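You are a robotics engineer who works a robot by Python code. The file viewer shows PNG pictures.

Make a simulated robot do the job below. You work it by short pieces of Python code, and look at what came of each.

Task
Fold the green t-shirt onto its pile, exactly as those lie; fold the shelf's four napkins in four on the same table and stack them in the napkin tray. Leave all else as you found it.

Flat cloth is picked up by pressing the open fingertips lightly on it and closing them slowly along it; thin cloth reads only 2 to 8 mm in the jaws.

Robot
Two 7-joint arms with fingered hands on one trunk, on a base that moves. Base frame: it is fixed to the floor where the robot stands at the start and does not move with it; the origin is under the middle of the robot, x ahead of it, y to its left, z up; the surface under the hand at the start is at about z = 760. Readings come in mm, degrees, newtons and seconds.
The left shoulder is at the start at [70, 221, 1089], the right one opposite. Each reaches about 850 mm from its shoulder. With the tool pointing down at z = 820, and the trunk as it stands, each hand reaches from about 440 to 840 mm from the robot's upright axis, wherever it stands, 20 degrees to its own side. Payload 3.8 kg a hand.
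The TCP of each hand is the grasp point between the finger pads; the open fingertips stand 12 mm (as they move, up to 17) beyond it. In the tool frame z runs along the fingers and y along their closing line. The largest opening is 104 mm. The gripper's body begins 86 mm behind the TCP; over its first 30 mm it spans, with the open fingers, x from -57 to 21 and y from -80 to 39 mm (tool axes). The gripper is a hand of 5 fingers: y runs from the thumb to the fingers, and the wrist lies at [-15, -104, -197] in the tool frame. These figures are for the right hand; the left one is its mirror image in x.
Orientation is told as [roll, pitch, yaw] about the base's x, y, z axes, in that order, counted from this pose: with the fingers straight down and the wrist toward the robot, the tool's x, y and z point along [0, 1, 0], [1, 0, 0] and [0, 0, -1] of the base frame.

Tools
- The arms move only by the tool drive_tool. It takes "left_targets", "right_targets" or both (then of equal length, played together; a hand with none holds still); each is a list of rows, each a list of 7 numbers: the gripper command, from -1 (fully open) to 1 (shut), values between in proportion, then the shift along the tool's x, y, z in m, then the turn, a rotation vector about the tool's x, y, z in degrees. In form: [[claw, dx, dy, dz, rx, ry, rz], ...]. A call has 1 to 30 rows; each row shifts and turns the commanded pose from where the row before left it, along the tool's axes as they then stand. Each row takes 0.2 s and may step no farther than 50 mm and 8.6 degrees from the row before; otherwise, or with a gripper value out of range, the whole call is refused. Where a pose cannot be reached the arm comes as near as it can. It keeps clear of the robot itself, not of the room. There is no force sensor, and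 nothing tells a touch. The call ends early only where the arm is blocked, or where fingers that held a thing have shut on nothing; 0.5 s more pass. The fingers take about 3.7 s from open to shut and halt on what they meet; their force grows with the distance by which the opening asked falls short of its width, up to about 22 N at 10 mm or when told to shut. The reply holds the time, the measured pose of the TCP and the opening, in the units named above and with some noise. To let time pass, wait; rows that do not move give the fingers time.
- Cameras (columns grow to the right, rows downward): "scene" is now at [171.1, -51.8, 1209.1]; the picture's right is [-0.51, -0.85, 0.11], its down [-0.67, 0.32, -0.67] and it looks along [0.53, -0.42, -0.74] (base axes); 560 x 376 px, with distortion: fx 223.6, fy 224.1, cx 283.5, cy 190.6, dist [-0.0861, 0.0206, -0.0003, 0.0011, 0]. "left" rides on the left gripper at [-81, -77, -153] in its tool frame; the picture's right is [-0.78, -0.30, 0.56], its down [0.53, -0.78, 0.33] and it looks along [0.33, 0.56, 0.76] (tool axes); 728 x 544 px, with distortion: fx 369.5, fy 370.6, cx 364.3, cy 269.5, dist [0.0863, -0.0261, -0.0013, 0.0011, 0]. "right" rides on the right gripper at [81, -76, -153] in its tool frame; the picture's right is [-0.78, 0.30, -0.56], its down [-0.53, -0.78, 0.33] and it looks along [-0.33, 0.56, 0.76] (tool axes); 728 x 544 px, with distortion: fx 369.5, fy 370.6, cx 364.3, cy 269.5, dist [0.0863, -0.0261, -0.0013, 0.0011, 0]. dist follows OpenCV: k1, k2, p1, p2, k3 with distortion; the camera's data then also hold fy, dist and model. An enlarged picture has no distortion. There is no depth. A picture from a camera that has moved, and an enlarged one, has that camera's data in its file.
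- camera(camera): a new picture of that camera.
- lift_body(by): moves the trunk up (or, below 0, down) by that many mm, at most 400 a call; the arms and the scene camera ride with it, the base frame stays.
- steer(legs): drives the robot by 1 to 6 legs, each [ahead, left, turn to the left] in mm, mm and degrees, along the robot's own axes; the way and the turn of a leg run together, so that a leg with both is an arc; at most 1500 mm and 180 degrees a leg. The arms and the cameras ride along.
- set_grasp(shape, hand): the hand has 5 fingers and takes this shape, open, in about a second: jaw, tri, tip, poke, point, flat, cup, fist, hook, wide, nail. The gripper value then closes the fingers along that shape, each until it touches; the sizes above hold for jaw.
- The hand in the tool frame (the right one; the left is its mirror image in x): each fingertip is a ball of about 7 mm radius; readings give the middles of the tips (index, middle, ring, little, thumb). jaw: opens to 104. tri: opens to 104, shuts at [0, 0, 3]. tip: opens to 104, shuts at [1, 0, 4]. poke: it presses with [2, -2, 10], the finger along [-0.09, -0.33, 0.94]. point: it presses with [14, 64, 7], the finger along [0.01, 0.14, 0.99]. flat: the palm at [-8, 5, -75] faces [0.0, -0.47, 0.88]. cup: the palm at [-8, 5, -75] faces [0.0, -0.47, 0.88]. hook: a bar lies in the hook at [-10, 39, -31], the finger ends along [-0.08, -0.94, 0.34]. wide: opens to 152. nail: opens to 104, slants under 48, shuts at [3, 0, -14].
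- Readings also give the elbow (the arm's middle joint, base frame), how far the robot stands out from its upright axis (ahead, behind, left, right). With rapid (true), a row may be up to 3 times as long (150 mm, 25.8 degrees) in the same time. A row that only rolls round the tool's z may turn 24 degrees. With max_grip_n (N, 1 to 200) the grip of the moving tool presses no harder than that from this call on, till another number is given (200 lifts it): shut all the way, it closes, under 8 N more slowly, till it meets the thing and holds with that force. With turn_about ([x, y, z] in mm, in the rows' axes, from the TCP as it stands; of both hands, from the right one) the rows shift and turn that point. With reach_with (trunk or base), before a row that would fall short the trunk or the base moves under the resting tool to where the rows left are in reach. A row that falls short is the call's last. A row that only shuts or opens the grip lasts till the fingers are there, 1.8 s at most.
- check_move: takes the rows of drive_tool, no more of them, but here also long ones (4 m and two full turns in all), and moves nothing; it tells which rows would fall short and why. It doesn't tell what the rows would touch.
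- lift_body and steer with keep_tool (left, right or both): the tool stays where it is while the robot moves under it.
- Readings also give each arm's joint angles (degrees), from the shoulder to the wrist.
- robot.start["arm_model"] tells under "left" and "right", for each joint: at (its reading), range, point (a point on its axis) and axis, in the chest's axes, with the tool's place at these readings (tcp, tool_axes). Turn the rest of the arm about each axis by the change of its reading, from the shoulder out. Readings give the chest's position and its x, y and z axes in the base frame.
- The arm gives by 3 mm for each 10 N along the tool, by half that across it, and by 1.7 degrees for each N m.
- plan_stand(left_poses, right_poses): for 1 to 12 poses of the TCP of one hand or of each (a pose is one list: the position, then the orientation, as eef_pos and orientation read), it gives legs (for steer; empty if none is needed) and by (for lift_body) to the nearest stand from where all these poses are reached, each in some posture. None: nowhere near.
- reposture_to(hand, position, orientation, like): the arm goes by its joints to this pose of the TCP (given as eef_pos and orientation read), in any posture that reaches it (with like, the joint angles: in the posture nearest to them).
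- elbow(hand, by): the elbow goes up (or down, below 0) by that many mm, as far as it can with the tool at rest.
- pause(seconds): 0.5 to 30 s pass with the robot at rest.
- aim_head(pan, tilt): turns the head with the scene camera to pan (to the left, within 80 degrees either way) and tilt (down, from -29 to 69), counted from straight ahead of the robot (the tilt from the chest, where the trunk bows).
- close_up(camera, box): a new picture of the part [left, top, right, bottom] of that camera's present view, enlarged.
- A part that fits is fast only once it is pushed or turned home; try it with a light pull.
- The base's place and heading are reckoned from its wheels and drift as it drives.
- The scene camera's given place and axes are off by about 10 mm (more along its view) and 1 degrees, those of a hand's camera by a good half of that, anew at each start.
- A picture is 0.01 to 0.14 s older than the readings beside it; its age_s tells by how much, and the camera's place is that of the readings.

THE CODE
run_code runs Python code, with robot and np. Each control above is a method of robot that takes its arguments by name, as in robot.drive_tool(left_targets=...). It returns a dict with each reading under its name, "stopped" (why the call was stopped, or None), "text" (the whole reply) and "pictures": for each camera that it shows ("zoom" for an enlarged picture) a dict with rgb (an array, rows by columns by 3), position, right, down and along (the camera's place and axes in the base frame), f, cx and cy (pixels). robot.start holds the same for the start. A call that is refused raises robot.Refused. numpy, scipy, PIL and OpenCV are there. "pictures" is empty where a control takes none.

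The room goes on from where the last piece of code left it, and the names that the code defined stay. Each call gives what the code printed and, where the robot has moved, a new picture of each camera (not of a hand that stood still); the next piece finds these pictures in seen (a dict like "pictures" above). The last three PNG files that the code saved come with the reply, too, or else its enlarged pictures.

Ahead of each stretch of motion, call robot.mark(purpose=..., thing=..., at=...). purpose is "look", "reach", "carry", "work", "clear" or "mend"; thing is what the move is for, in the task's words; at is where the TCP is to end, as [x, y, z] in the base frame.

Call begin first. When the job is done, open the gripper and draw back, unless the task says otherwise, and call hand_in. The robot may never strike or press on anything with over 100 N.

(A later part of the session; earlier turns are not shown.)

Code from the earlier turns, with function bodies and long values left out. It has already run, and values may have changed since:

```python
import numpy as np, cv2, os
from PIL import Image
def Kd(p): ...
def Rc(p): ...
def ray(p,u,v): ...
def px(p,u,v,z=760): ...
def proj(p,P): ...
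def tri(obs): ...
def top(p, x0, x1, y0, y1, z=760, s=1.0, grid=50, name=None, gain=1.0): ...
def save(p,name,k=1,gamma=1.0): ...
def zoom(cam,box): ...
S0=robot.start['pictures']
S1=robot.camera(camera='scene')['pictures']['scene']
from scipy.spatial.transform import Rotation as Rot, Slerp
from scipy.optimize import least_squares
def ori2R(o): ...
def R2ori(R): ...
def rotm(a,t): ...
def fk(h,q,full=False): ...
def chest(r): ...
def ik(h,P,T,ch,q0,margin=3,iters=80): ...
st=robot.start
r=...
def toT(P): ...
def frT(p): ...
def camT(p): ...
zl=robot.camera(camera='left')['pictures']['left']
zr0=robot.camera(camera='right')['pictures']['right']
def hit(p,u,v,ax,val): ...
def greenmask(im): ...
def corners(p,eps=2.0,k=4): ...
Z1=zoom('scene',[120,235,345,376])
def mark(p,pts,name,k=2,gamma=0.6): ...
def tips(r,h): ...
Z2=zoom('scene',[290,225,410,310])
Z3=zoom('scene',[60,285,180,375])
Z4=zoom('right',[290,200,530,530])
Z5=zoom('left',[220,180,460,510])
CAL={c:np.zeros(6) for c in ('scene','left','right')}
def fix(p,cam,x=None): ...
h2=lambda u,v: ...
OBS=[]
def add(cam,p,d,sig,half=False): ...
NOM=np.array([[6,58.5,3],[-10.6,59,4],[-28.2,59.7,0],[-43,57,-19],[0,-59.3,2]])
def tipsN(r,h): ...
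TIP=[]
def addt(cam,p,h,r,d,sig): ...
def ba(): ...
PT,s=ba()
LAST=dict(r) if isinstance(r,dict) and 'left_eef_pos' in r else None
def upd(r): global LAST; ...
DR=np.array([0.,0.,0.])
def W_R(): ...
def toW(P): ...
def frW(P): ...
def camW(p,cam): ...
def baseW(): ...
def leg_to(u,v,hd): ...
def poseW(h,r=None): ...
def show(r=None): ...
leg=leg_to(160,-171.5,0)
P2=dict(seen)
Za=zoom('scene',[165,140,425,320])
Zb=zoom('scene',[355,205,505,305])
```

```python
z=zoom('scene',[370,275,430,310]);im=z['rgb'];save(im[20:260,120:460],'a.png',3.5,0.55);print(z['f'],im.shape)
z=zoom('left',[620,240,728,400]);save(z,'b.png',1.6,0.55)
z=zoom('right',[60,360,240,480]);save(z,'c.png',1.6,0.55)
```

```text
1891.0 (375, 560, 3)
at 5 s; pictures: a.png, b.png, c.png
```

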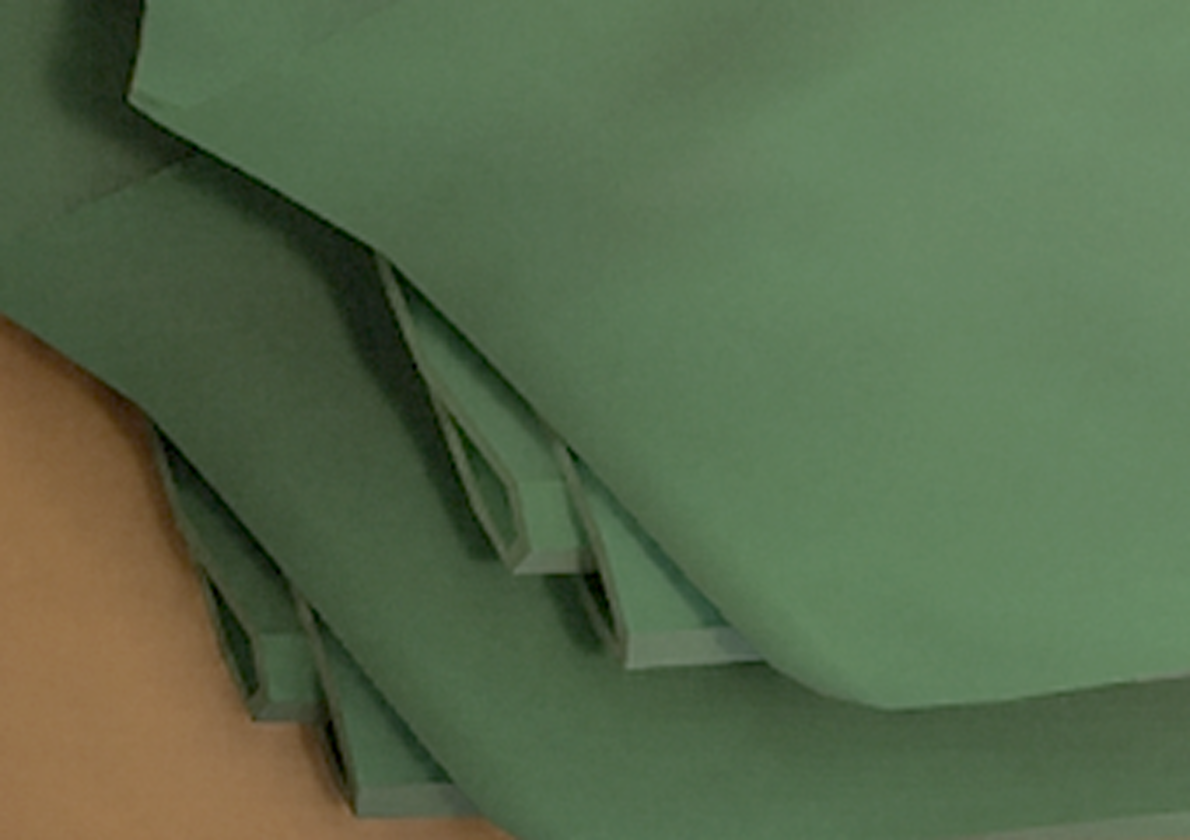

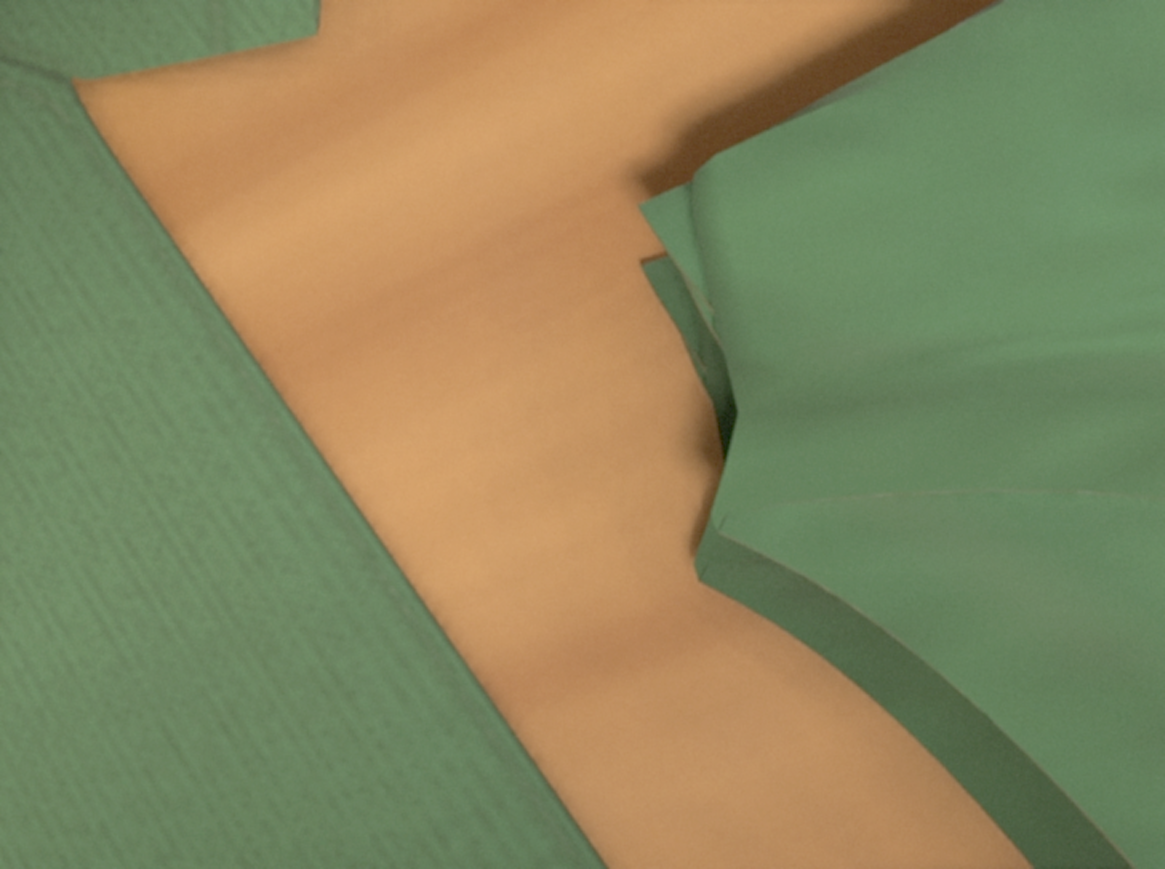

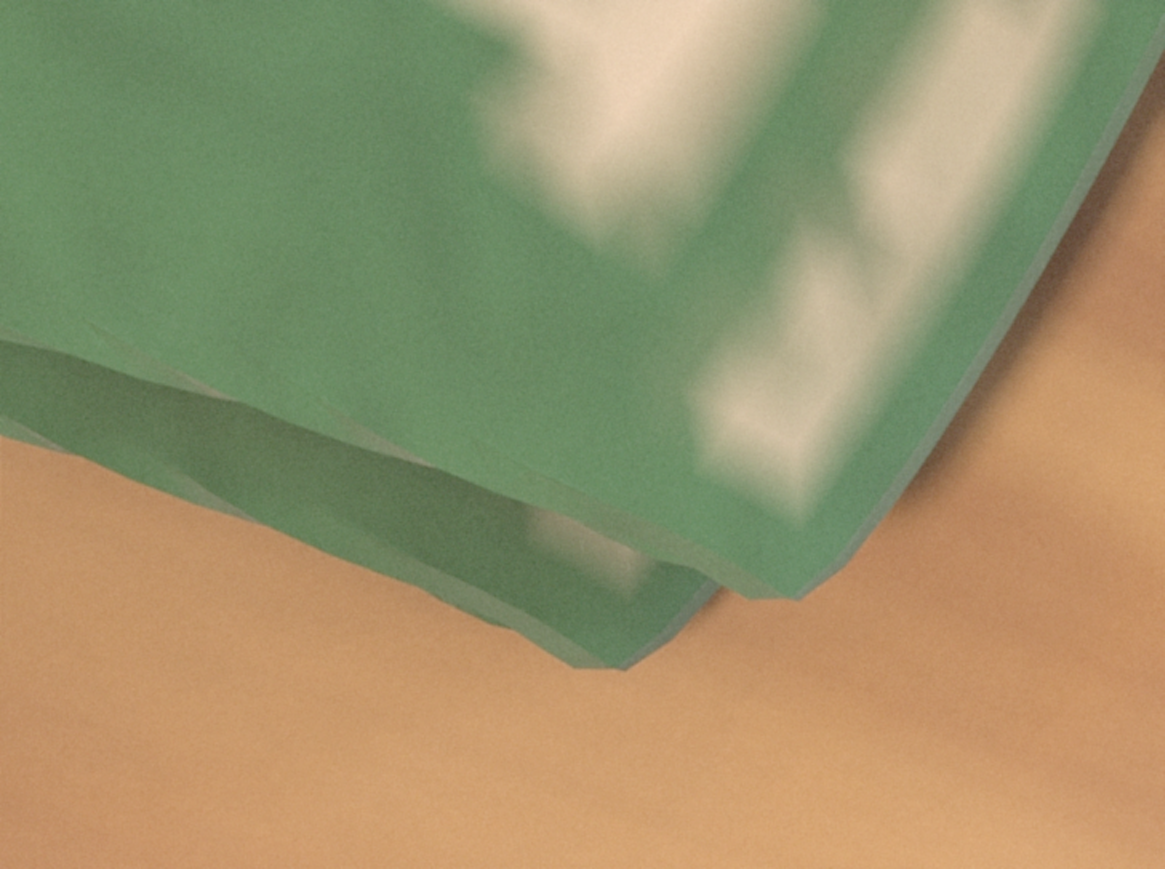

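```python
s1=camW(S1,'scene');s2=camW(P2['scene'],'scene');r2=camW(P2['right'],'right');l2=camW(P2['left'],'left')
for W in (995,1010):
    a=hit(s1,538/2.5,368/2.5,0,W); b=hit(s1,536/2.5,416/2.5,0,W); c=hit(s1,566/2.5,466/2.5,1,b[1]); d=hit(s1,1076/2.5,476/2.5,0,c[0])
    print(a,b,c,d)
for uu in (740,760,780):
    print(uu,'s1',hit(s1,566/2.5,466/2.5,0,uu),hit(s1,800/2.5,472/2.5,0,uu),'s2',hit(s2,440,66,0,uu),hit(s2,555,69,0,uu),'l2',hit(l2,140,0,0,uu),hit(l2,0,185,0,uu))
Zd=zoom('scene',[370,125,510,220]);save(Zd,'a.png',2,0.6)
Ze=zoom('right',[220,20,480,290]);save(Ze,'b.png',1.5,0.6)
Zf=zoom('scene',[190,0,560,110]);save(Zf,'c.png',2,0.7)
```

```text
[ 995. -122. 1165.] [ 995. -123. 1098.] [ 751. -123. 1100.] [ 751. -982. 1100.]
[1010. -124. 1163.] [1010. -125. 1094.] [ 762. -125. 1097.] [  762. -1001.  1097.]
740 s1 [ 740. -121. 1103.] [ 740. -400. 1102.] s2 [ 740. -427. 1104.] [ 740. -627. 1106.] l2 [ 740. -275. 1100.] [ 740. -170. 1099.]
760 s1 [ 760. -125. 1097.] [ 760. -415. 1095.] s2 [ 760. -441. 1098.] [ 760. -650. 1100.] l2 [ 760. -268. 1097.] [ 760. -151. 1096.]
780 s1 [ 780. -129. 1091.] [ 780. -429. 1089.] s2 [ 780. -454. 1093.] [ 780. -674. 1094.] l2 [ 780. -262. 1093.] [ 780. -132. 1092.]
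at 5 s; pictures: a.png, b.png, c.png
```

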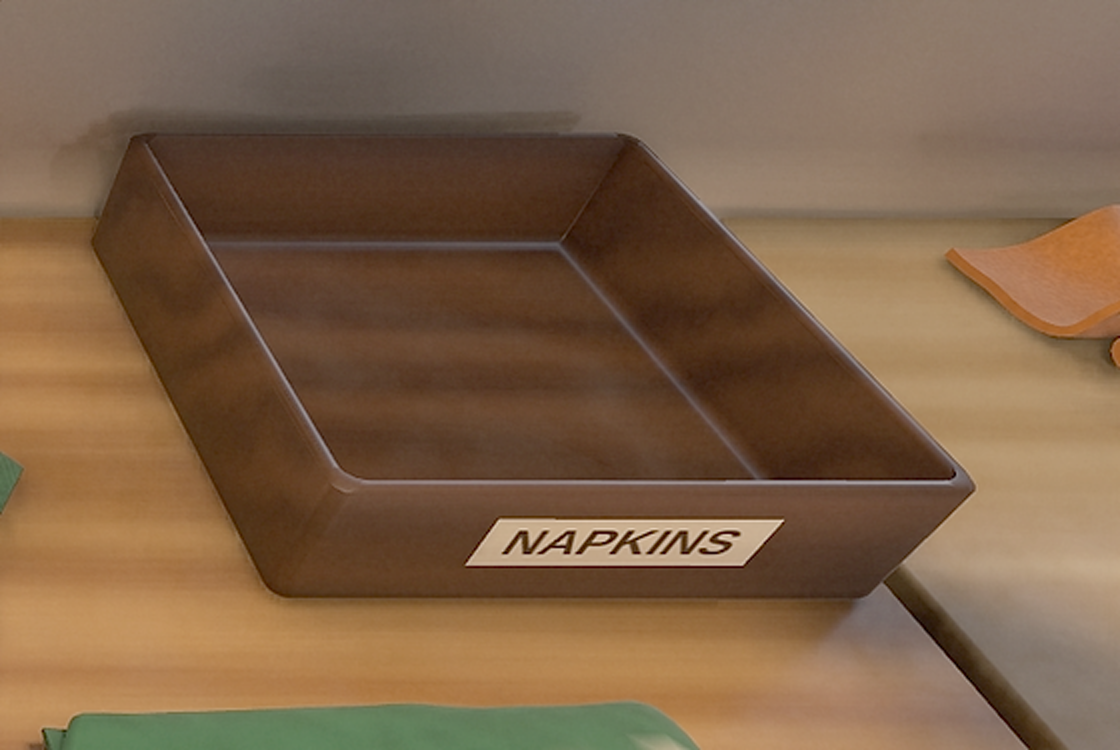

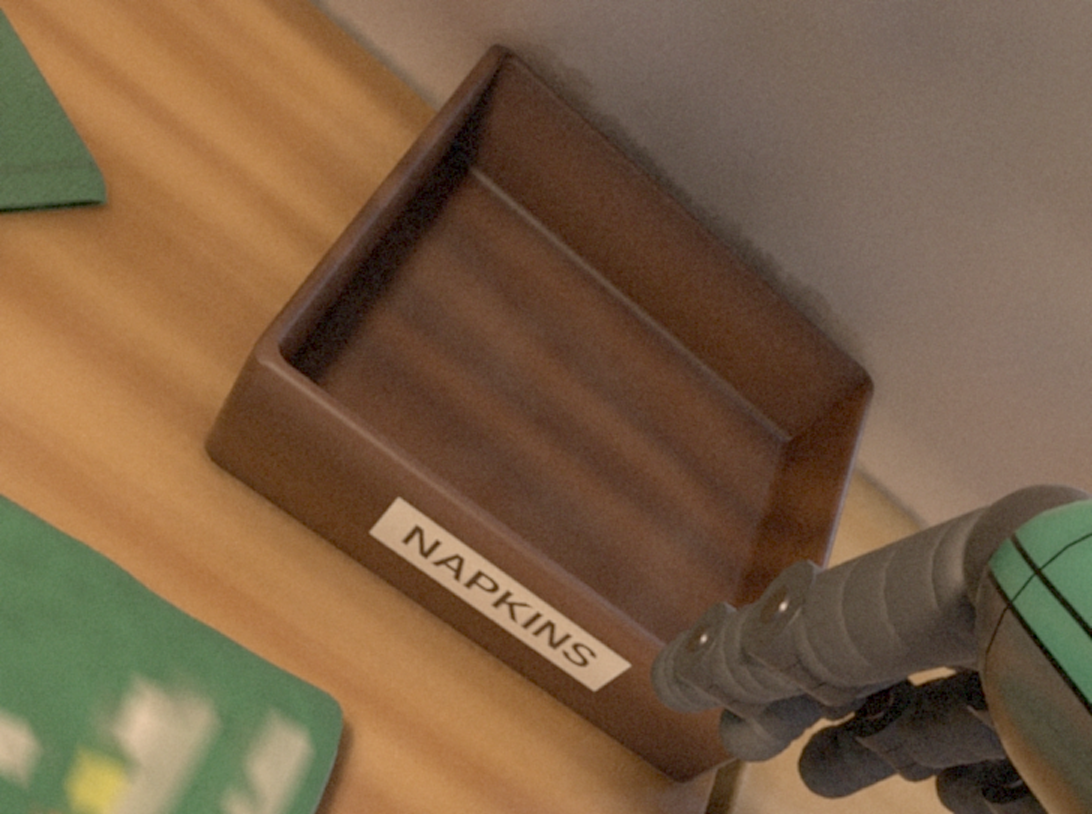

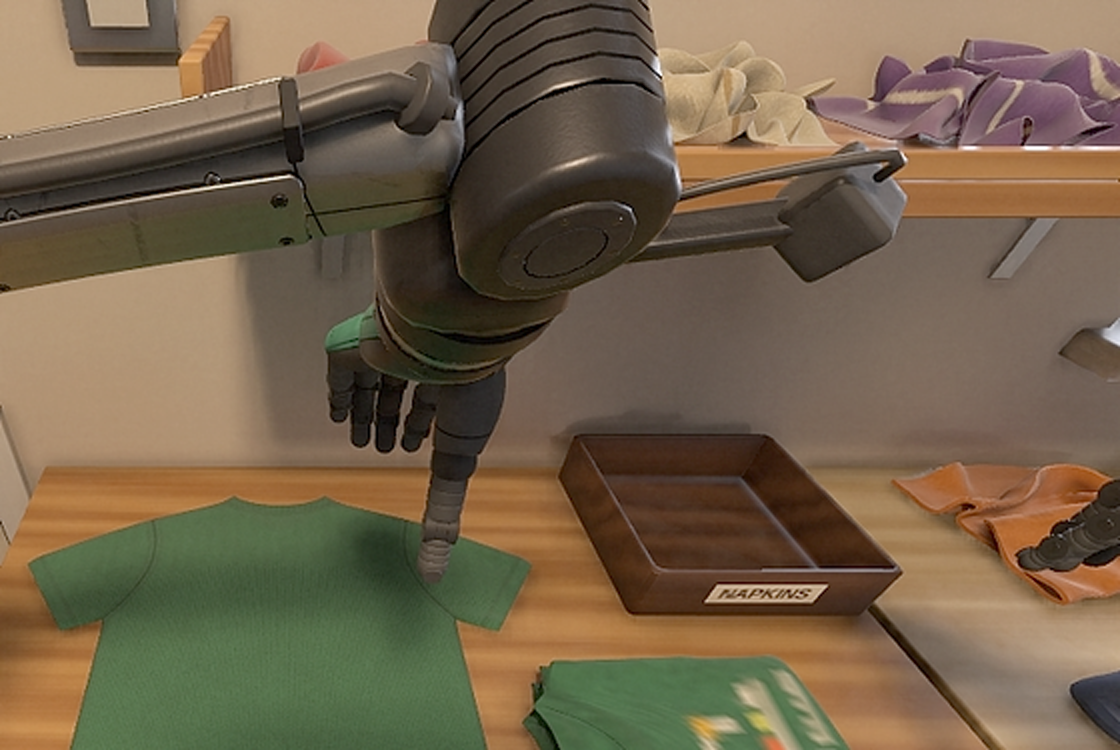

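```python
zd=camW(Zd,'scene');ze=camW(Ze,'right')
k15=lambda u,v:(u/1.5,v/1.5)
for nm,a,b in (('rimFL',(346,490),(262,356)),('rimBL',(137,137),(498,47)),('rimBR',(632,136),(872,382)),('botFL',(280,597),(208,452)),('floorBR',(561,243),(787,440)),('botFR',(866,596),(682,780)),('label',(499,518),(398,498))):
    print(nm,tri([(zd,*h2(*a)),(ze,*k15(*b))]))
zb=camW(Zb,'scene')
print('pile',tri([(zb,*h2(593,415)),(r2,82,306)]),tri([(zb,*h2(712,312)),(r2,190,306)]),tri([(zb,*h2(1068,603)),(r2,186,444)]),tri([(zb,*h2(172,101)),(r2,64,124)]))
from scipy.interpolate import PchipInterpolator
CMD={}
def sync(h=None):
    for k in ([h] if h else ['left','right']):
        P,T=poseW(k);CMD[k]=[P,T,CMD[k][2] if k in CMD else 104.]
sync()
def O(yaw,tilt=0,roll=0):
    # fingers down, turned by yaw; tilt>0 swings the fingertips toward tool +y (wrist lower), roll about the closing line
    return ori2R([0,0,yaw])@Rot.from_euler('x',-tilt,degrees=True).as_matrix()@Rot.from_euler('y',roll,degrees=True).as_matrix()
def path(h,keys,start=None):
    # keys: (rows since the key before, P or None, T or None, width or None)
    P,T,w=start or CMD[h];ts=[0];Ps=[np.array(P,float)];Ts=[T];ws=[w]
    for n,p,t,g in keys:
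        ts.append(ts[-1]+n);Ps.append(Ps[-1] if p is None else np.array(p,float));Ts.append(Ts[-1] if t is None else t);ws.append(ws[-1] if g is None else g)
    tt=np.arange(1,ts[-1]+1)
    PP=PchipInterpolator(ts,np.array(Ps))(tt) if len(ts)>2 else np.array([Ps[0]+(Ps[1]-Ps[0])*t/ts[1] for t in tt])
    RR=Slerp(ts,Rot.from_matrix(np.array(Ts)))(tt).as_matrix();ww=np.interp(tt,ts,ws)
    return [[PP[i],RR[i],ww[i]] for i in range(len(tt))]
def rows(h,pa,start=None):
    P,T,w=start or CMD[h];out=[]
    for p,t,g in pa:
        out.append([float(np.clip(1-2*g/104.,-1,1))]+(T.T@(p-P)/1000).tolist()+Rot.from_matrix(T.T@t).as_rotvec(degrees=True).tolist());P,T=p,t
    return out
BOX={'shelf':([755,-995,1095],[1005,-122,1132]),'sideL':([755,-142,1095],[1005,-122,1167]),'sideR':([755,-1000,1095],[1005,-965,1167]),'wall':([998,-3000,0],[1100,2000,2500]),'table':([447,-2000,700],[995,119,754]),
 'brk':([850,-240,1075],[1005,-205,1097]),'pile':([488,-600,754],[682,-372,786]),
 'trayF':([745,-740,754],[756,-505,812]),'trayL':([745,-516,754],[985,-503,812]),'trayR':([745,-742,754],[985,-729,812]),'trayB':([975,-740,754],[987,-505,812])}
HS=[([0,45,-60],22),([-35,45,-60],22),([0,30,-100],28),([-35,30,-100],28),([0,-45,-50],16),([0,-45,-85],24),([-15,-15,-115],36),([-15,-50,-135],42),([-15,-75,-160],44),([81,-76,-153],14),([86,-86,-166],24),([40,-80,-160],14)]
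def spheres(h,q,ch,P,T):
    c,C=ch;_,_,pts,axs=fk(h,q,True);pts=pts@C.T+c;axs=axs@C.T
    m=np.array([-1,1,1]) if h=='left' else 1
    S=[(P+T@(np.array(p)*m),r,'hand%d'%i) for i,(p,r) in enumerate(HS)]
    wr=P+T@(np.array([-15,-104,-197])*m)
    S+=[(wr+axs[5]*d,46,'wrist') for d in (-25,25)]
    S+=[(pts[3]+(wr-pts[3])*f,42,'fore') for f in (.25,.5,.75)]+[(pts[3],60,'elbow'),((pts[3]+pts[1])/2,55,'upper')]
    return S
def chW(r=None,base=None):
    r=r or LAST;c,C=chest(r);c,C=toW(c),W_R()@C
    if base is not None:
        b=baseW();Rz=Rot.from_euler('z',base[2]-b[2],degrees=True).as_matrix()
        c=Rz@(c-[b[0],b[1],0])+[base[0],base[1],base[3] if len(base)>3 else 0];C=Rz@C
    return c,C
def sim(L=None,R=None,ch=None,q0=None,quiet=False,skip=()):
    ch=ch or chW();pas={'left':L,'right':R};n=max(len(L or []),len(R or []))
    q={h:np.array((q0 or {}).get(h,LAST[h+'_joint angles']),float) for h in pas};worst={};err={h:(0,0) for h in pas}
    for i in range(n):
        S={}
        for h in pas:
            if pas[h]:
                P,T,w=pas[h][min(i,len(pas[h])-1)];q[h],e=ik(h,P,T,ch,q[h],iters=30)
                if e>err[h][0]:err[h]=(round(e,1),i)
            else:
                p,t=fk(h,q[h]);P,T=ch[1]@p+ch[0],ch[1]@t
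            S[h]=spheres(h,q[h],ch,P,T)
            for p,r_,nm in S[h]:
                for b,(lo,hi) in BOX.items():
                    if b in skip: continue
                    d=np.linalg.norm(p-np.clip(p,lo,hi))-r_
                    if d<worst.get((h,b),(1e9,))[0]:worst[(h,b)]=(round(d),i,nm)
        for p,r_,nm in S['left']:
            for p2,r2_,nm2 in S['right']:
                d=np.linalg.norm(p-p2)-r_-r2_
                if d<worst.get('arms',(1e9,))[0]:worst['arms']=(round(d),i,nm,nm2)
    if not quiet: print('ik',err,'near',{k:v for k,v in worst.items() if v[0]<35},{h:q[h].round().astype(int).tolist() for h in q})
    return q,err,worst
def pad(a,n): return a+[a[-1]]*(n-len(a))
def go(L=None,R=None,check=False,**kw):
    n=max(len(L or []),len(R or []));pas={h:pad(p,n) for h,p in (('left',L),('right',R)) if p}
    rw={h:rows(h,p) for h,p in pas.items()}
    for h in rw:
        a=np.array(rw[h]);ms=np.linalg.norm(a[:,1:4],axis=1).max();mr=np.linalg.norm(a[:,4:],axis=1).max()
        if not kw.get('rapid'): assert ms<=0.05 and mr<=8.6,(h,ms,mr,np.linalg.norm(a[:,1:4],axis=1).argmax(),np.linalg.norm(a[:,4:],axis=1).argmax())
    if check:
        r=robot.check_move(**{h+'_targets':rw[h][:30] for h in rw});print(r['text']);return r
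    for i in range(0,n,30):
        r=upd(robot.drive_tool(**{h+'_targets':rw[h][i:i+30] for h in rw},**kw))
        bad=False
        for h in rw:
            CMD[h]=list(pas[h][min(i+30,n)-1]);P,T=poseW(h)
            d=P-CMD[h][0];a=Rot.from_matrix(T@CMD[h][1].T).magnitude()*57.3
            print(h,'at',P.round(1),'off',d.round(1),round(a,1),'w',r[h+'_width'])
            if np.linalg.norm(d)>12 or a>5: bad=True
        if r['stopped'] or bad:
            print(r['text']);sync();raise RuntimeError('stopped')
    return r
def mk(purpose,thing,P): robot.mark(purpose=purpose,thing=thing,at=frW(P).round().tolist())
ZT=754
for yl in (-60,-75,-90):
    L=path('left',[(8,[730,-50,930],O(yl/2),None),(7,[790,45,830],O(yl),36),(3,[790,45,767],None,None),(4,[790,20,820],None,None),(5,[790,-80,870],O(yl,-15),None),(5,[790,-180,830],O(yl,-30),None),(3,[790,-200,780],None,None)])
    R=path('right',[(8,[520,-330,900],O(45),None),(7,[505,-30,830],O(90),36),(3,[505,-30,767],None,None),(4,[505,-40,795],None,None),(5,[505,-80,815],O(90,10),None),(5,[505,-115,800],O(90,25),None),(3,[505,-125,780],None,None)])
    sim(L,R)
```

```text
rimFL (array([ 750.5, -514.3,  814.4]), [0.8, 0.8])
rimBL (array([ 971.2, -514.9,  813.2]), [0.1, 0.1])
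rimBR (array([ 973.1, -737.6,  813. ]), [0.2, 0.2])
botFL (array([ 750.2, -514.4,  758. ]), [1.3, 1.3])
floorBR (array([ 967. , -731.5,  759.9]), [1.2, 1.2])
botFR (array([ 747.8, -731.8,  760.7]), [0.7, 0.7])
label (array([ 747.5, -573. ,  802.1]), [0.1, 0.1])
pile (array([ 554.3, -489.6,  793.8]), [0.7, 0.7]) (array([ 588.3, -545.4,  791.5]), [0.1, 0.1]) (array([ 502. , -594.5,  790.7]), [0.6, 0.6]) (array([ 668.5, -401.4,  791.8]), [0.4, 0.4])
ik {'left': (np.float64(8.2), 34), 'right': (np.float64(24.5), 7)} near {('left', 'shelf'): (-33, 28, 'wrist'), ('left', 'sideL'): (-33, 28, 'wrist'), ('left', 'table'): (33, 34, 'hand0'), ('left', 'brk'): (14, 31, 'wrist')} {'left': [93, -13, -90, 18, 89, -76, -29], 'right': [39, 44, -56, 123, 83, -44, -42]}
ik {'left': (np.float64(9.7), 34), 'right': (np.float64(24.5), 7)} near {('left', 'shelf'): (-35, 28, 'wrist'), ('left', 'sideL'): (-35, 28, 'wrist'), ('left', 'table'): (33, 34, 'hand0'), ('left', 'brk'): (12, 31, 'wrist')} {'left': [93, -20, -90, 5, 92, -77, -50], 'right': [39, 44, -56, 123, 83, -44, -42]}
ik {'left': (np.float64(10.0), 34), 'right': (np.float64(24.5), 7)} near {('left', 'shelf'): (-38, 28, 'wrist'), ('left', 'sideL'): (-38, 28, 'wrist'), ('left', 'table'): (33, 34, 'hand0'), ('left', 'brk'): (10, 31, 'wrist')} {'left': [93, -20, -90, 5, 92, -78, -65], 'right': [39, 44, -56, 123, 83, -44, -42]}
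at 5 s; pictures: none, as the robot has not moved
```

```python
BOX['pile']=([488,-600,754],[682,-372,794])
mk('reach','green t-shirt',[650,-254,920])
upd(robot.lift_body(by=-60));show();sync();print(LAST['stands out'])
```

```text
left [ 650.4 -254.2  922.3] [ 0.   0.  -0.4] w 103.8 q [95, 7, -63, 106, 43, -115, 76]
right [ 557.7 -619.4  905. ] [-0.3 -0.1 -0.6] w 103.6 q [8, 50, 53, 129, 68, -106, 5]
base [ 160.2 -169.5   -0.3] chest [ 218. -174. 1029.] pitch 17.6 travel [-113.0, 343.0] t 6.5
[570.0, 380.0, 320.0, 530.0]
at 6 s; pictures: scene, right, left
```

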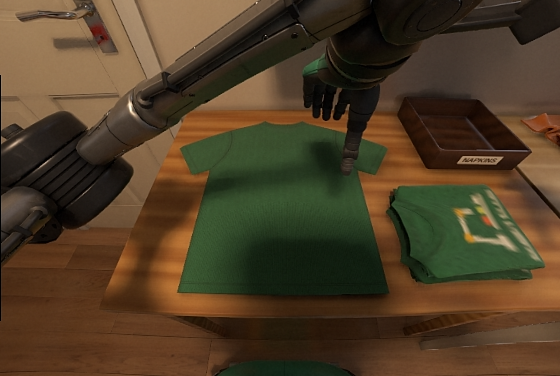

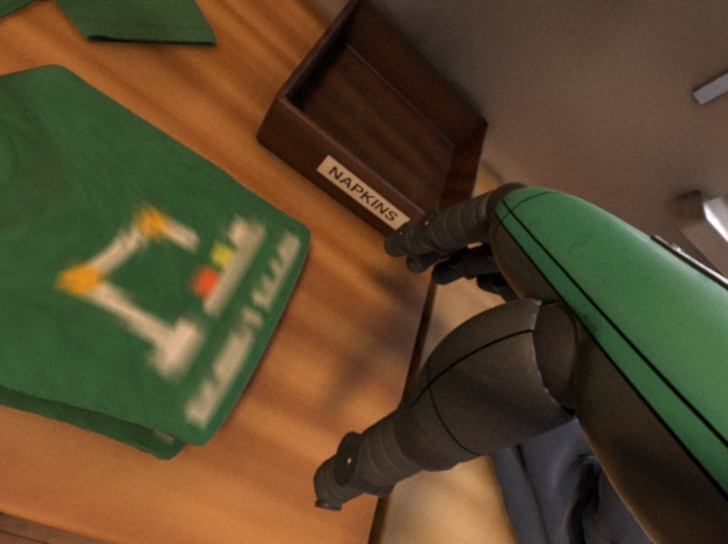

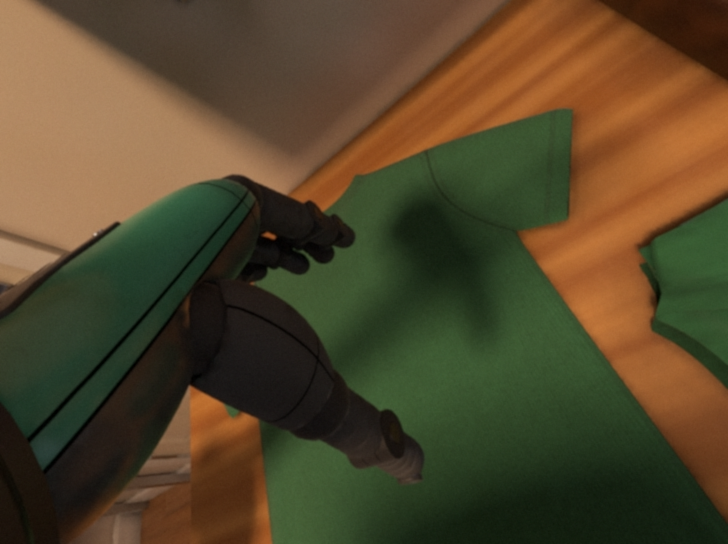

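```python
w0=32
nL=np.array([-0.53,0.85,0]); gL=np.array([789,67,0])-nL*(4+(w0+15)/2); gR=np.array([497,-4-4-(w0+15)/2,0])
zz=lambda p,z:[p[0],p[1],z]
L=path('left',[(6,[700,-90,900],O(-20),70),(6,zz(gL+[-8,-5,0],830),O(-50),40),(3,zz(gL,790),O(-57),w0),(2,None,None,None)])
R=path('right',[(7,[575,-400,880],O(35),66),(6,[530,-150,850],O(72),36),(4,zz(gR,790),O(90),w0)])
sim(L,R)
L2=path('left',[(3,zz(gL,767),None,None),(4,zz(gL-nL*16,767),None,0),(3,[808,5,815],None,None),(4,[806,-70,860],O(-57,5),None),(4,[806,-140,825],O(-60,0),None),(4,[808,-180,778],O(-65,-20),None)],start=L[-1])
R2=path('right',[(3,zz(gR,767),None,None),(4,zz(gR+[0,-16,0],767),None,0),(3,[497,-52,785],None,None),(4,[497,-78,802],O(90,10),None),(4,[497,-100,792],O(90,20),None),(4,[497,-112,778],O(90,30),None)],start=R[-1])
sim(L+L2,R+R2)
go(L,R,check=True)
```

```text
ik {'left': (np.float64(0.2), 16), 'right': (np.float64(4.9), 8)} near {('right', 'table'): (34, 16, 'elbow'), ('right', 'pile'): (-6, 16, 'elbow')} {'left': [76, 46, -47, 81, 85, -73, -34], 'right': [70, 13, -66, 119, 60, -81, 1]}
ik {'left': (np.float64(0.2), 16), 'right': (np.float64(4.9), 8)} near {('left', 'shelf'): (31, 36, 'wrist'), ('left', 'sideL'): (31, 36, 'wrist'), ('right', 'table'): (15, 32, 'elbow'), ('right', 'pile'): (-14, 23, 'elbow')} {'left': [94, 5, -65, 51, 72, -83, -24], 'right': [42, 45, -50, 134, 80, -46, -32]}
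every row is in reach
left fingertips at the last pose, as now bent (base frame): [[789.0, -258.0, 787.0], [805.0, -254.0, 786.0], [822.0, -251.0, 790.0], [836.0, -244.0, 809.0], [763.0, -144.0, 788.0]]
right fingertips at the last pose, as now bent (base frame): [[474.0, -123.0, 786.0], [491.0, -127.0, 785.0], [507.0, -132.0, 789.0], [521.0, -139.0, 808.0], [445.0, -236.0, 787.0]]
at 6 s; pictures: scene
```

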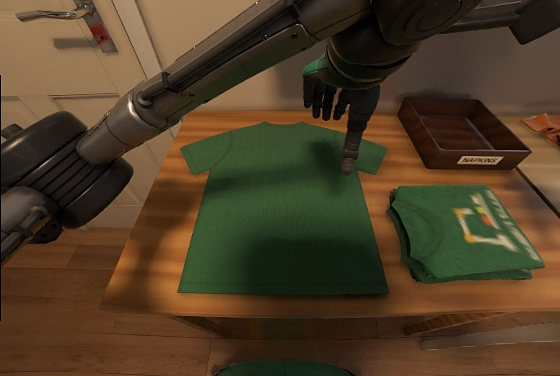

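```python
mk('reach','green t-shirt',zz(gL,790))
go(L[:11],R[:11]);show();print('elbows',toW(LAST['left_elbow']).round(),toW(LAST['right_elbow']).round())
sim(L[11:]+L2,R[11:]+R2)
```

```text
left at [786.6  31.  843. ] off [-0.5  0.5 -0.1] 0.3 w 45.2
right at [ 547.6 -229.3  861.7] off [-1.1  0.  -1.1] 0.2 w 45.2
left [786.6  31.  843. ] [  0.2   0.2 -44.9] w 45.2 q [85, 53, -56, 92, 84, -70, -12]
right [ 547.6 -229.3  861.7] [ 0.1  0.2 59.7] w 45.2 q [62, 45, -37, 141, 71, -89, 16]
base [ 160.2 -169.5   -0.3] chest [ 218. -174. 1030.] pitch 17.5 travel [-113.0, 343.0] t 9.4
elbows [442. 266. 959.] [ 426. -590.  880.]
ik {'left': (np.float64(0.2), 5), 'right': (np.float64(0.2), 6)} near {('left', 'shelf'): (31, 25, 'wrist'), ('left', 'sideL'): (31, 25, 'wrist'), ('right', 'table'): (13, 21, 'elbow'), ('right', 'pile'): (-17, 9, 'elbow')} {'left': [97, 7, -72, 51, 78, -80, -23], 'right': [41, 44, -49, 134, 80, -47, -33]}
at 9 s; pictures: scene, right, left
```

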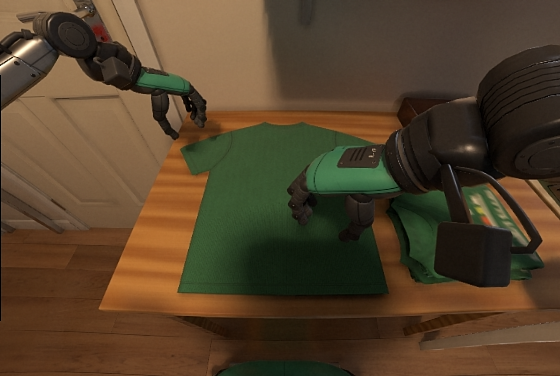

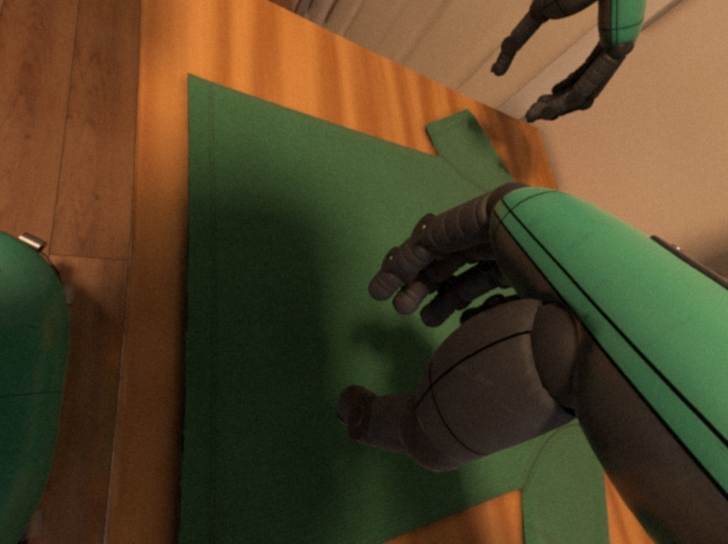

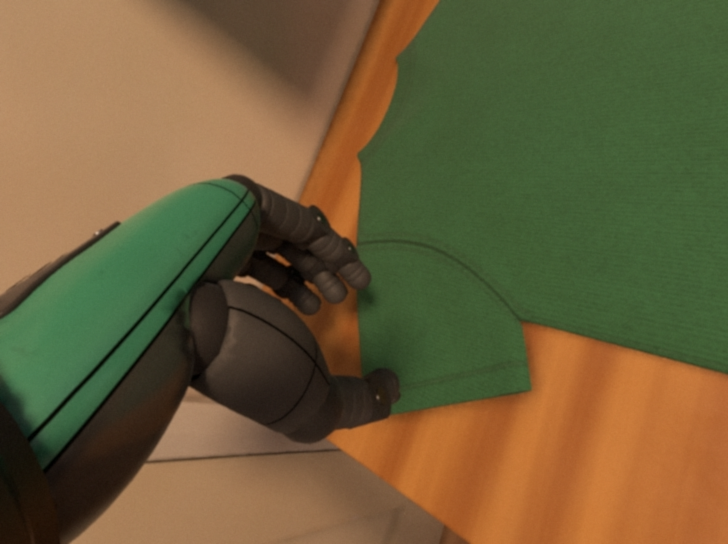

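```python
P3=dict(seen);r3=LAST
upd(robot.elbow(hand='right',by=110));show();print(toW(LAST['right_elbow']).round(),LAST['left_fingertips'],LAST['right_fingertips'])
def crops(items,name,r=14,k=8):
    ims=[]
    for p,(u,v) in items:
        im=cv2.getRectSubPix(p['rgb'],(2*r+1,2*r+1),(float(u),float(v)));im=(255*(im/255.)**0.6).astype(np.uint8)
        im=cv2.resize(im,None,fx=k,fy=k,interpolation=cv2.INTER_CUBIC);c=im.shape[0]//2
        cv2.circle(im,(c,c),2,(255,0,0),-1);ims.append(im)
    while len(ims)%6: ims.append(ims[0]*0)
    Image.fromarray(np.vstack([np.hstack(ims[i:i+6]) for i in range(0,len(ims),6)])).save(name)
dl=dict(sLl=(531,390),aL=(521,319),nL=(358,155),nR=(398,64));dr=dict(hL=(188,73),aR=(523,490),sLl=(426,124),sLu=(469,110))
dl2=dict(sRu=(580,149),sRl=(578,247),aR=(532,254),nR=(383,197));dr2=dict(sRu=(205,88),sRl=(90,93),aR=(58,55))
ds={k:proj(camW(Za,'scene'),PT[k]+[1,-2,2])[0] for k in ('sLu','sLl','aL','hL','hR','aR','sRl','sRu','nL','nR')}
crops([(P3['left'],v) for v in dl.values()]+[(P3['right'],v) for v in dr.values()]+[(P2['left'],v) for v in dl2.values()]+[(P2['right'],v) for v in dr2.values()]+[(Za,v) for v in ds.values()],'a.png')
```

```text
left [786.7  31.4 842.3] [  0.2   0.2 -44.8] w 45.2 q [85, 53, -56, 93, 84, -69, -12]
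right [ 547.7 -228.8  861. ] [ 0.1  0.2 60. ] w 45.8 q [92, 60, -66, 141, 81, -68, 20]
base [ 160.1 -169.4   -0.3] chest [ 218. -174. 1030.] pitch 17.5 travel [-113.0, 343.0] t 10.8
[ 421. -636.  986.] [[-6.3, 29.0, 3.9], [11.6, 29.6, 3.3], [27.5, 30.4, -0.6], [41.6, 32.4, -11.9], [0.1, -29.8, 1.7]] [[5.8, 30.6, 3.8], [-10.6, 29.5, 4.0], [-27.8, 29.8, 0.0], [-43.2, 33.2, -11.7], [0.2, -31.0, 3.7]]
at 11 s; pictures: scene, a.png
```

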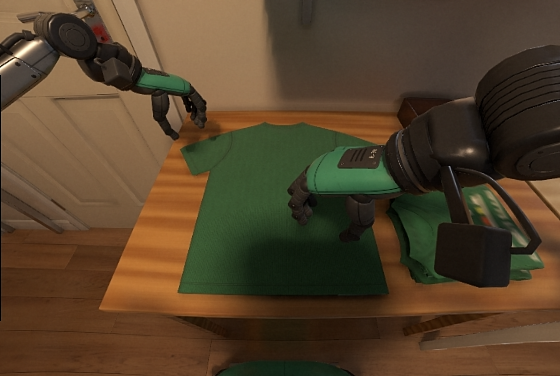

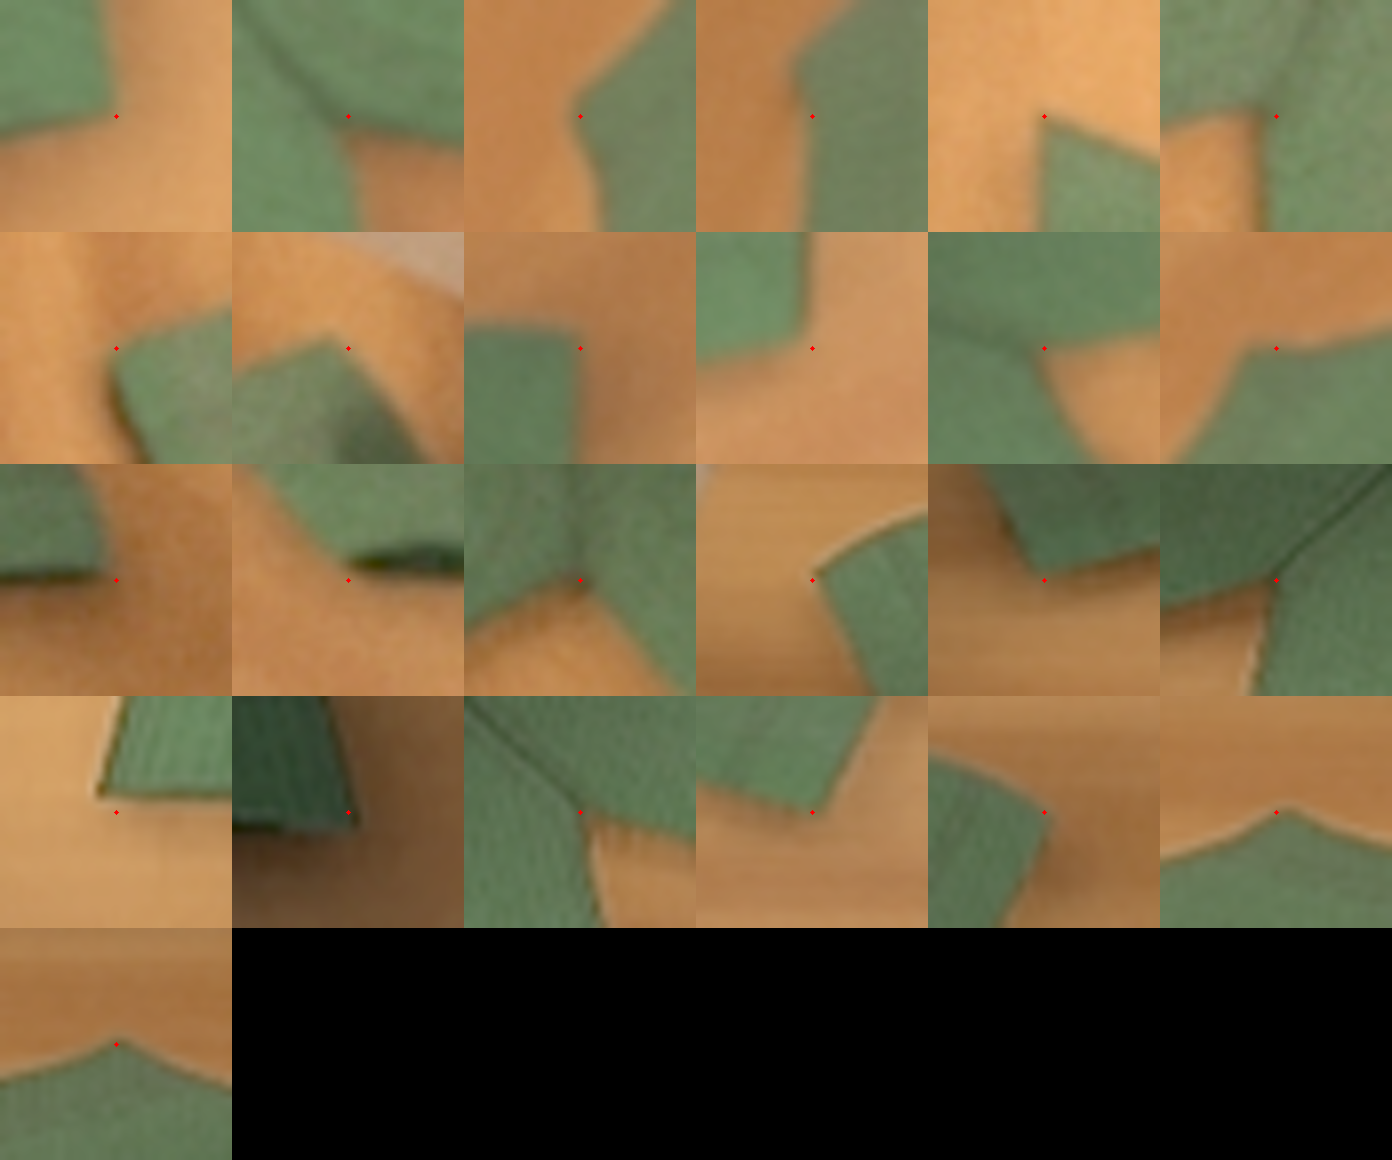

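```python
N1=len(OBS)
def corr(d,c): return {k:(d[k][0]+c[i][0],d[k][1]+c[i][1]) for i,k in enumerate(d)}
add('left',P3['left'],corr(dl,[(0,0),(-1,1),(-1,-1.3),(-2.3,-5.5)]),1.2)
add('right',P3['right'],corr(dr,[(-.3,0),(-2,-1.3),(-1,.5),(-1.5,-1.5)]),1.2)
add('left',P2['left'],corr(dl2,[(0,-2.3),(-1,-1),(-1.3,.6),(-3.5,0)]),1.2)
add('right',P2['right'],corr(dr2,[(-1,-.5),(0,-1),(0,0)]),1.2)
add('scene',Za,corr(ds,[(.3,-.8),(-.3,-.5),(-.3,-.5),(-2.3,-2),(1,2),(.5,.5),(.7,.3),(.8,.8),(1.2,-.6),(.4,-.7)]),0.7)
def ba():
    names=sorted({o[2] for o in OBS});init={}
    for c,p,k,uv,s in OBS: init[k]=px(fix(p,c),*uv)[:2]
    cams=['scene','left','right'];pics=[]
    for c,p,k,uv,s in OBS+[(t[0],t[1],0,0,0) for t in TIP]:
        key=(c,)+tuple(np.round(np.array(p['position'])/6))
        if c!='scene' and key not in pics: pics.append(key)
    n=len(names);m=len(pics)
    x0=np.r_[CAL['scene'],CAL['left'],CAL['right'],757,np.zeros(3),np.concatenate([init[k] for k in names]),np.zeros(3*m)]
    def res(x):
        cal={c:x[6*i:6*i+6] for i,c in enumerate(cams)};z=x[18];d=x[19:22];offs=x[22+2*n:].reshape(m,3)
        P={k:np.r_[x[22+2*i:24+2*i],z+(0 if k[0]=='t' else 2)] for i,k in enumerate(names)}
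        Rd=Rot.from_euler('z',d[2],degrees=True).as_matrix()
        def F(c,p,o=True):
            q=fix(p,c,cal[c])
            if c!='scene' and o: q['position']=q['position']+offs[pics.index((c,)+tuple(np.round(np.array(p['position'])/6)))]
            return q
        r=[(proj(F(c,p),P[k] if i>=N1 else Rd@P[k]+[d[0],d[1],0])[0]-uv)/s for i,(c,p,k,uv,s) in enumerate(OBS)]
        r+=[(proj(F(c,p,False),X)[0]-uv)/(s*(1.6 if c=='scene' else 1)) for c,p,h,X,uv,s in TIP]
        r+=[cal['scene']/[10,10,15,1,1,1],cal['left']/[5,5,8,.6,.6,.6],cal['right']/[5,5,8,.6,.6,.6],offs.ravel()/2.5,[(z-760)/10],d/[5,5,.5]]
        return np.concatenate(r)
    s=least_squares(res,x0,loss='soft_l1');x=s.x
    for i,c in enumerate(cams): CAL[c]=x[6*i:6*i+6];print(c,CAL[c].round(2))
    cov=np.linalg.inv(s.jac.T@s.jac)
    print('z',x[18].round(1),np.sqrt(cov[18,18]).round(1),'drift',x[19:22].round(2),'cost',s.cost,len(s.fun));print([(k[0],o.round(1).tolist()) for k,o in zip(pics,x[22+2*n:].reshape(m,3))])
    return {k:toW(np.r_[x[22+2*i:24+2*i],x[18]]).round(1) for i,k in enumerate(names)},s
PT,s=ba();print(PT)
go(L[11:],R[11:]);show();print('elbows',toW(LAST['left_elbow']).round(),toW(LAST['right_elbow']).round())
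```

```text
scene [-1.23 -9.26  6.06  0.77 -0.05 -0.2 ]
left [-0.36  7.04  3.11 -0.    0.   -0.97]
right [-1.65  0.22 12.24  0.04 -0.98  0.38]
z 758.6 2.2 drift [-1.98  0.86  0.22] cost 25.719655552496818 188
[('right', [0.1, 0.3, 1.0]), ('left', [-0.6, 0.1, 0.8]), ('left', [1.8, -0.3, 1.9]), ('right', [-2.4, -0.8, -2.4]), ('left', [0.9, -0.2, 0.4]), ('right', [0.3, 0.3, 1.1])]
{'aL': array([744. ,  -5.8, 758.6]), 'aR': array([ 742.2, -342.5,  758.6]), 'hL': array([480.8,  -6.3, 758.6]), 'hR': array([ 480.1, -339.7,  758.6]), 'nL': array([ 930.8, -121.3,  758.6]), 'nR': array([ 929.9, -227.2,  758.6]), 'sLl': array([729.2,  30.1, 758.6]), 'sLu': array([817.7,  86.3, 758.6]), 'sRl': array([ 728. , -378.2,  758.6]), 'sRu': array([ 817.5, -435. ,  758.6]), 'tBL': array([991.2, 115.1, 758.6]), 'tFL': array([450.6, 116.3, 758.6])}
left at [803.5  44.3 789.7] off [-0.1  0.7 -0.3] 0.5 w 32.8
right at [495.3 -31.  787.8] off [-1.7  0.5 -2.2] 0.5 w 34.0
left [803.5  44.3 789.7] [  0.    0.4 -56.7] w 32.8 q [81, 49, -56, 81, 90, -69, -34]
right [495.3 -31.  787.8] [ 0.1  0.2 90.4] w 34.0 q [90, 18, -82, 119, 71, -63, 9]
base [ 160.2 -169.4   -0.3] chest [ 218. -174. 1029.] pitch 17.6 travel [-113.0, 343.0] t 12.4
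elbows [453. 251. 939.] [ 530. -460.  936.]
at 12 s; pictures: scene, right, left
```

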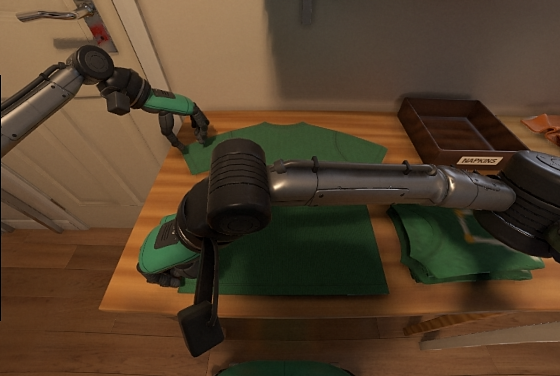

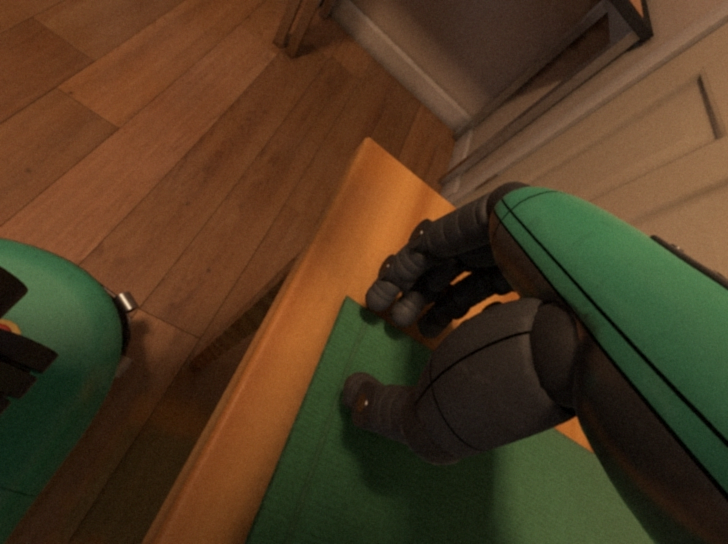

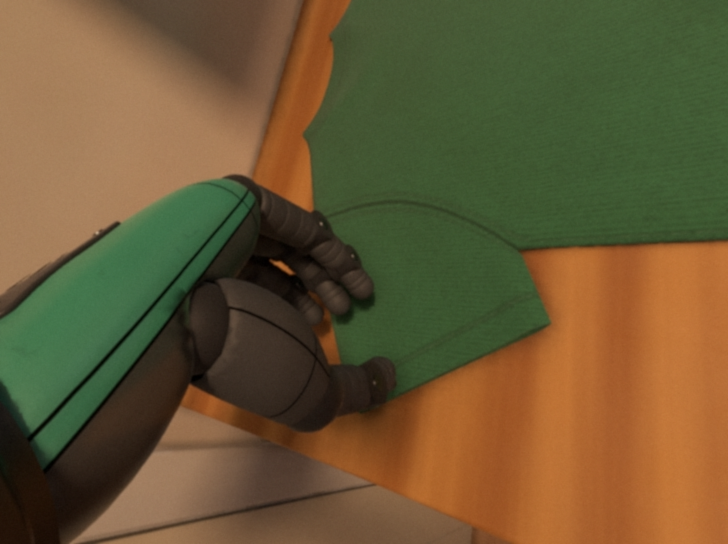

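```python
ZT=759.5;BOX['table']=([447,-2000,700],[995,119,ZT])
def tipsW(h,r=None):
    r=r or LAST;P,T=poseW(h,r);return P+np.array(r[h+'_fingertips'])@T.T
def toptips(p,cam,cen,half=90,s=4,z=None,name=None,hands=('left','right'),gain=1.8,pts=()):
    z=z or ZT+2;x0,x1,y0,y1=cen[0]-half,cen[0]+half,cen[1]-half,cen[1]+half
    im=top(camW(p,cam),x0,x1,y0,y1,z=z,s=s,grid=20,gain=gain)
    for h in hands:
        for t in tipsW(h)[[0,1,2,4]]: cv2.circle(im,(int((y1-t[1])*s),int((x1-t[0])*s)),int(7*s),(255,0,0),1)
    for t in pts: cv2.circle(im,(int((y1-t[1])*s),int((x1-t[0])*s)),3,(0,0,255),-1)
    if name: Image.fromarray(im).save(name)
    return im
a=toptips(seen['left'],'left',(800,40));b=toptips(seen['right'],'right',(510,-40),gain=2.5)
Image.fromarray(np.hstack([a,b])).save('a.png')
print(tipsW('left').round(1),tipsW('right').round(1))
print('sLl',px(camW(seen['left'],'left'),551,324,ZT+2),'hL',px(camW(seen['right'],'right'),347,296,ZT+2))
print(tri([(camW(seen['left'],'left'),551,324),(camW(P3['left'],'left'),531,390),(camW(zl,'left'),490.3,163.8)]),tri([(camW(seen['right'],'right'),347,296),(camW(P3['right'],'right'),187.7,73)]))
```

```text
[[811.2  21.8 785.6]
 [825.4  31.6 786.7]
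 [838.8  39.9 789.6]
 [852.6  44.8 801.6]
 [789.8  64.9 786.4]] [[489.1  -8.1 783.4]
 [506.2  -8.2 783.4]
 [522.3  -6.4 787.6]
 [537.4  -4.8 798.8]
 [495.2 -55.1 785.2]]
sLl [726.59555786  30.12582524 761.5       ] hL [482.1137472   -2.47311445 761.5       ]
(array([725.3,  31.6, 765.5]), [0.8, 1.6, 2.3]) (array([483.6,   0. , 756.9]), [0.3, 0.3])
at 12 s; pictures: a.png
```

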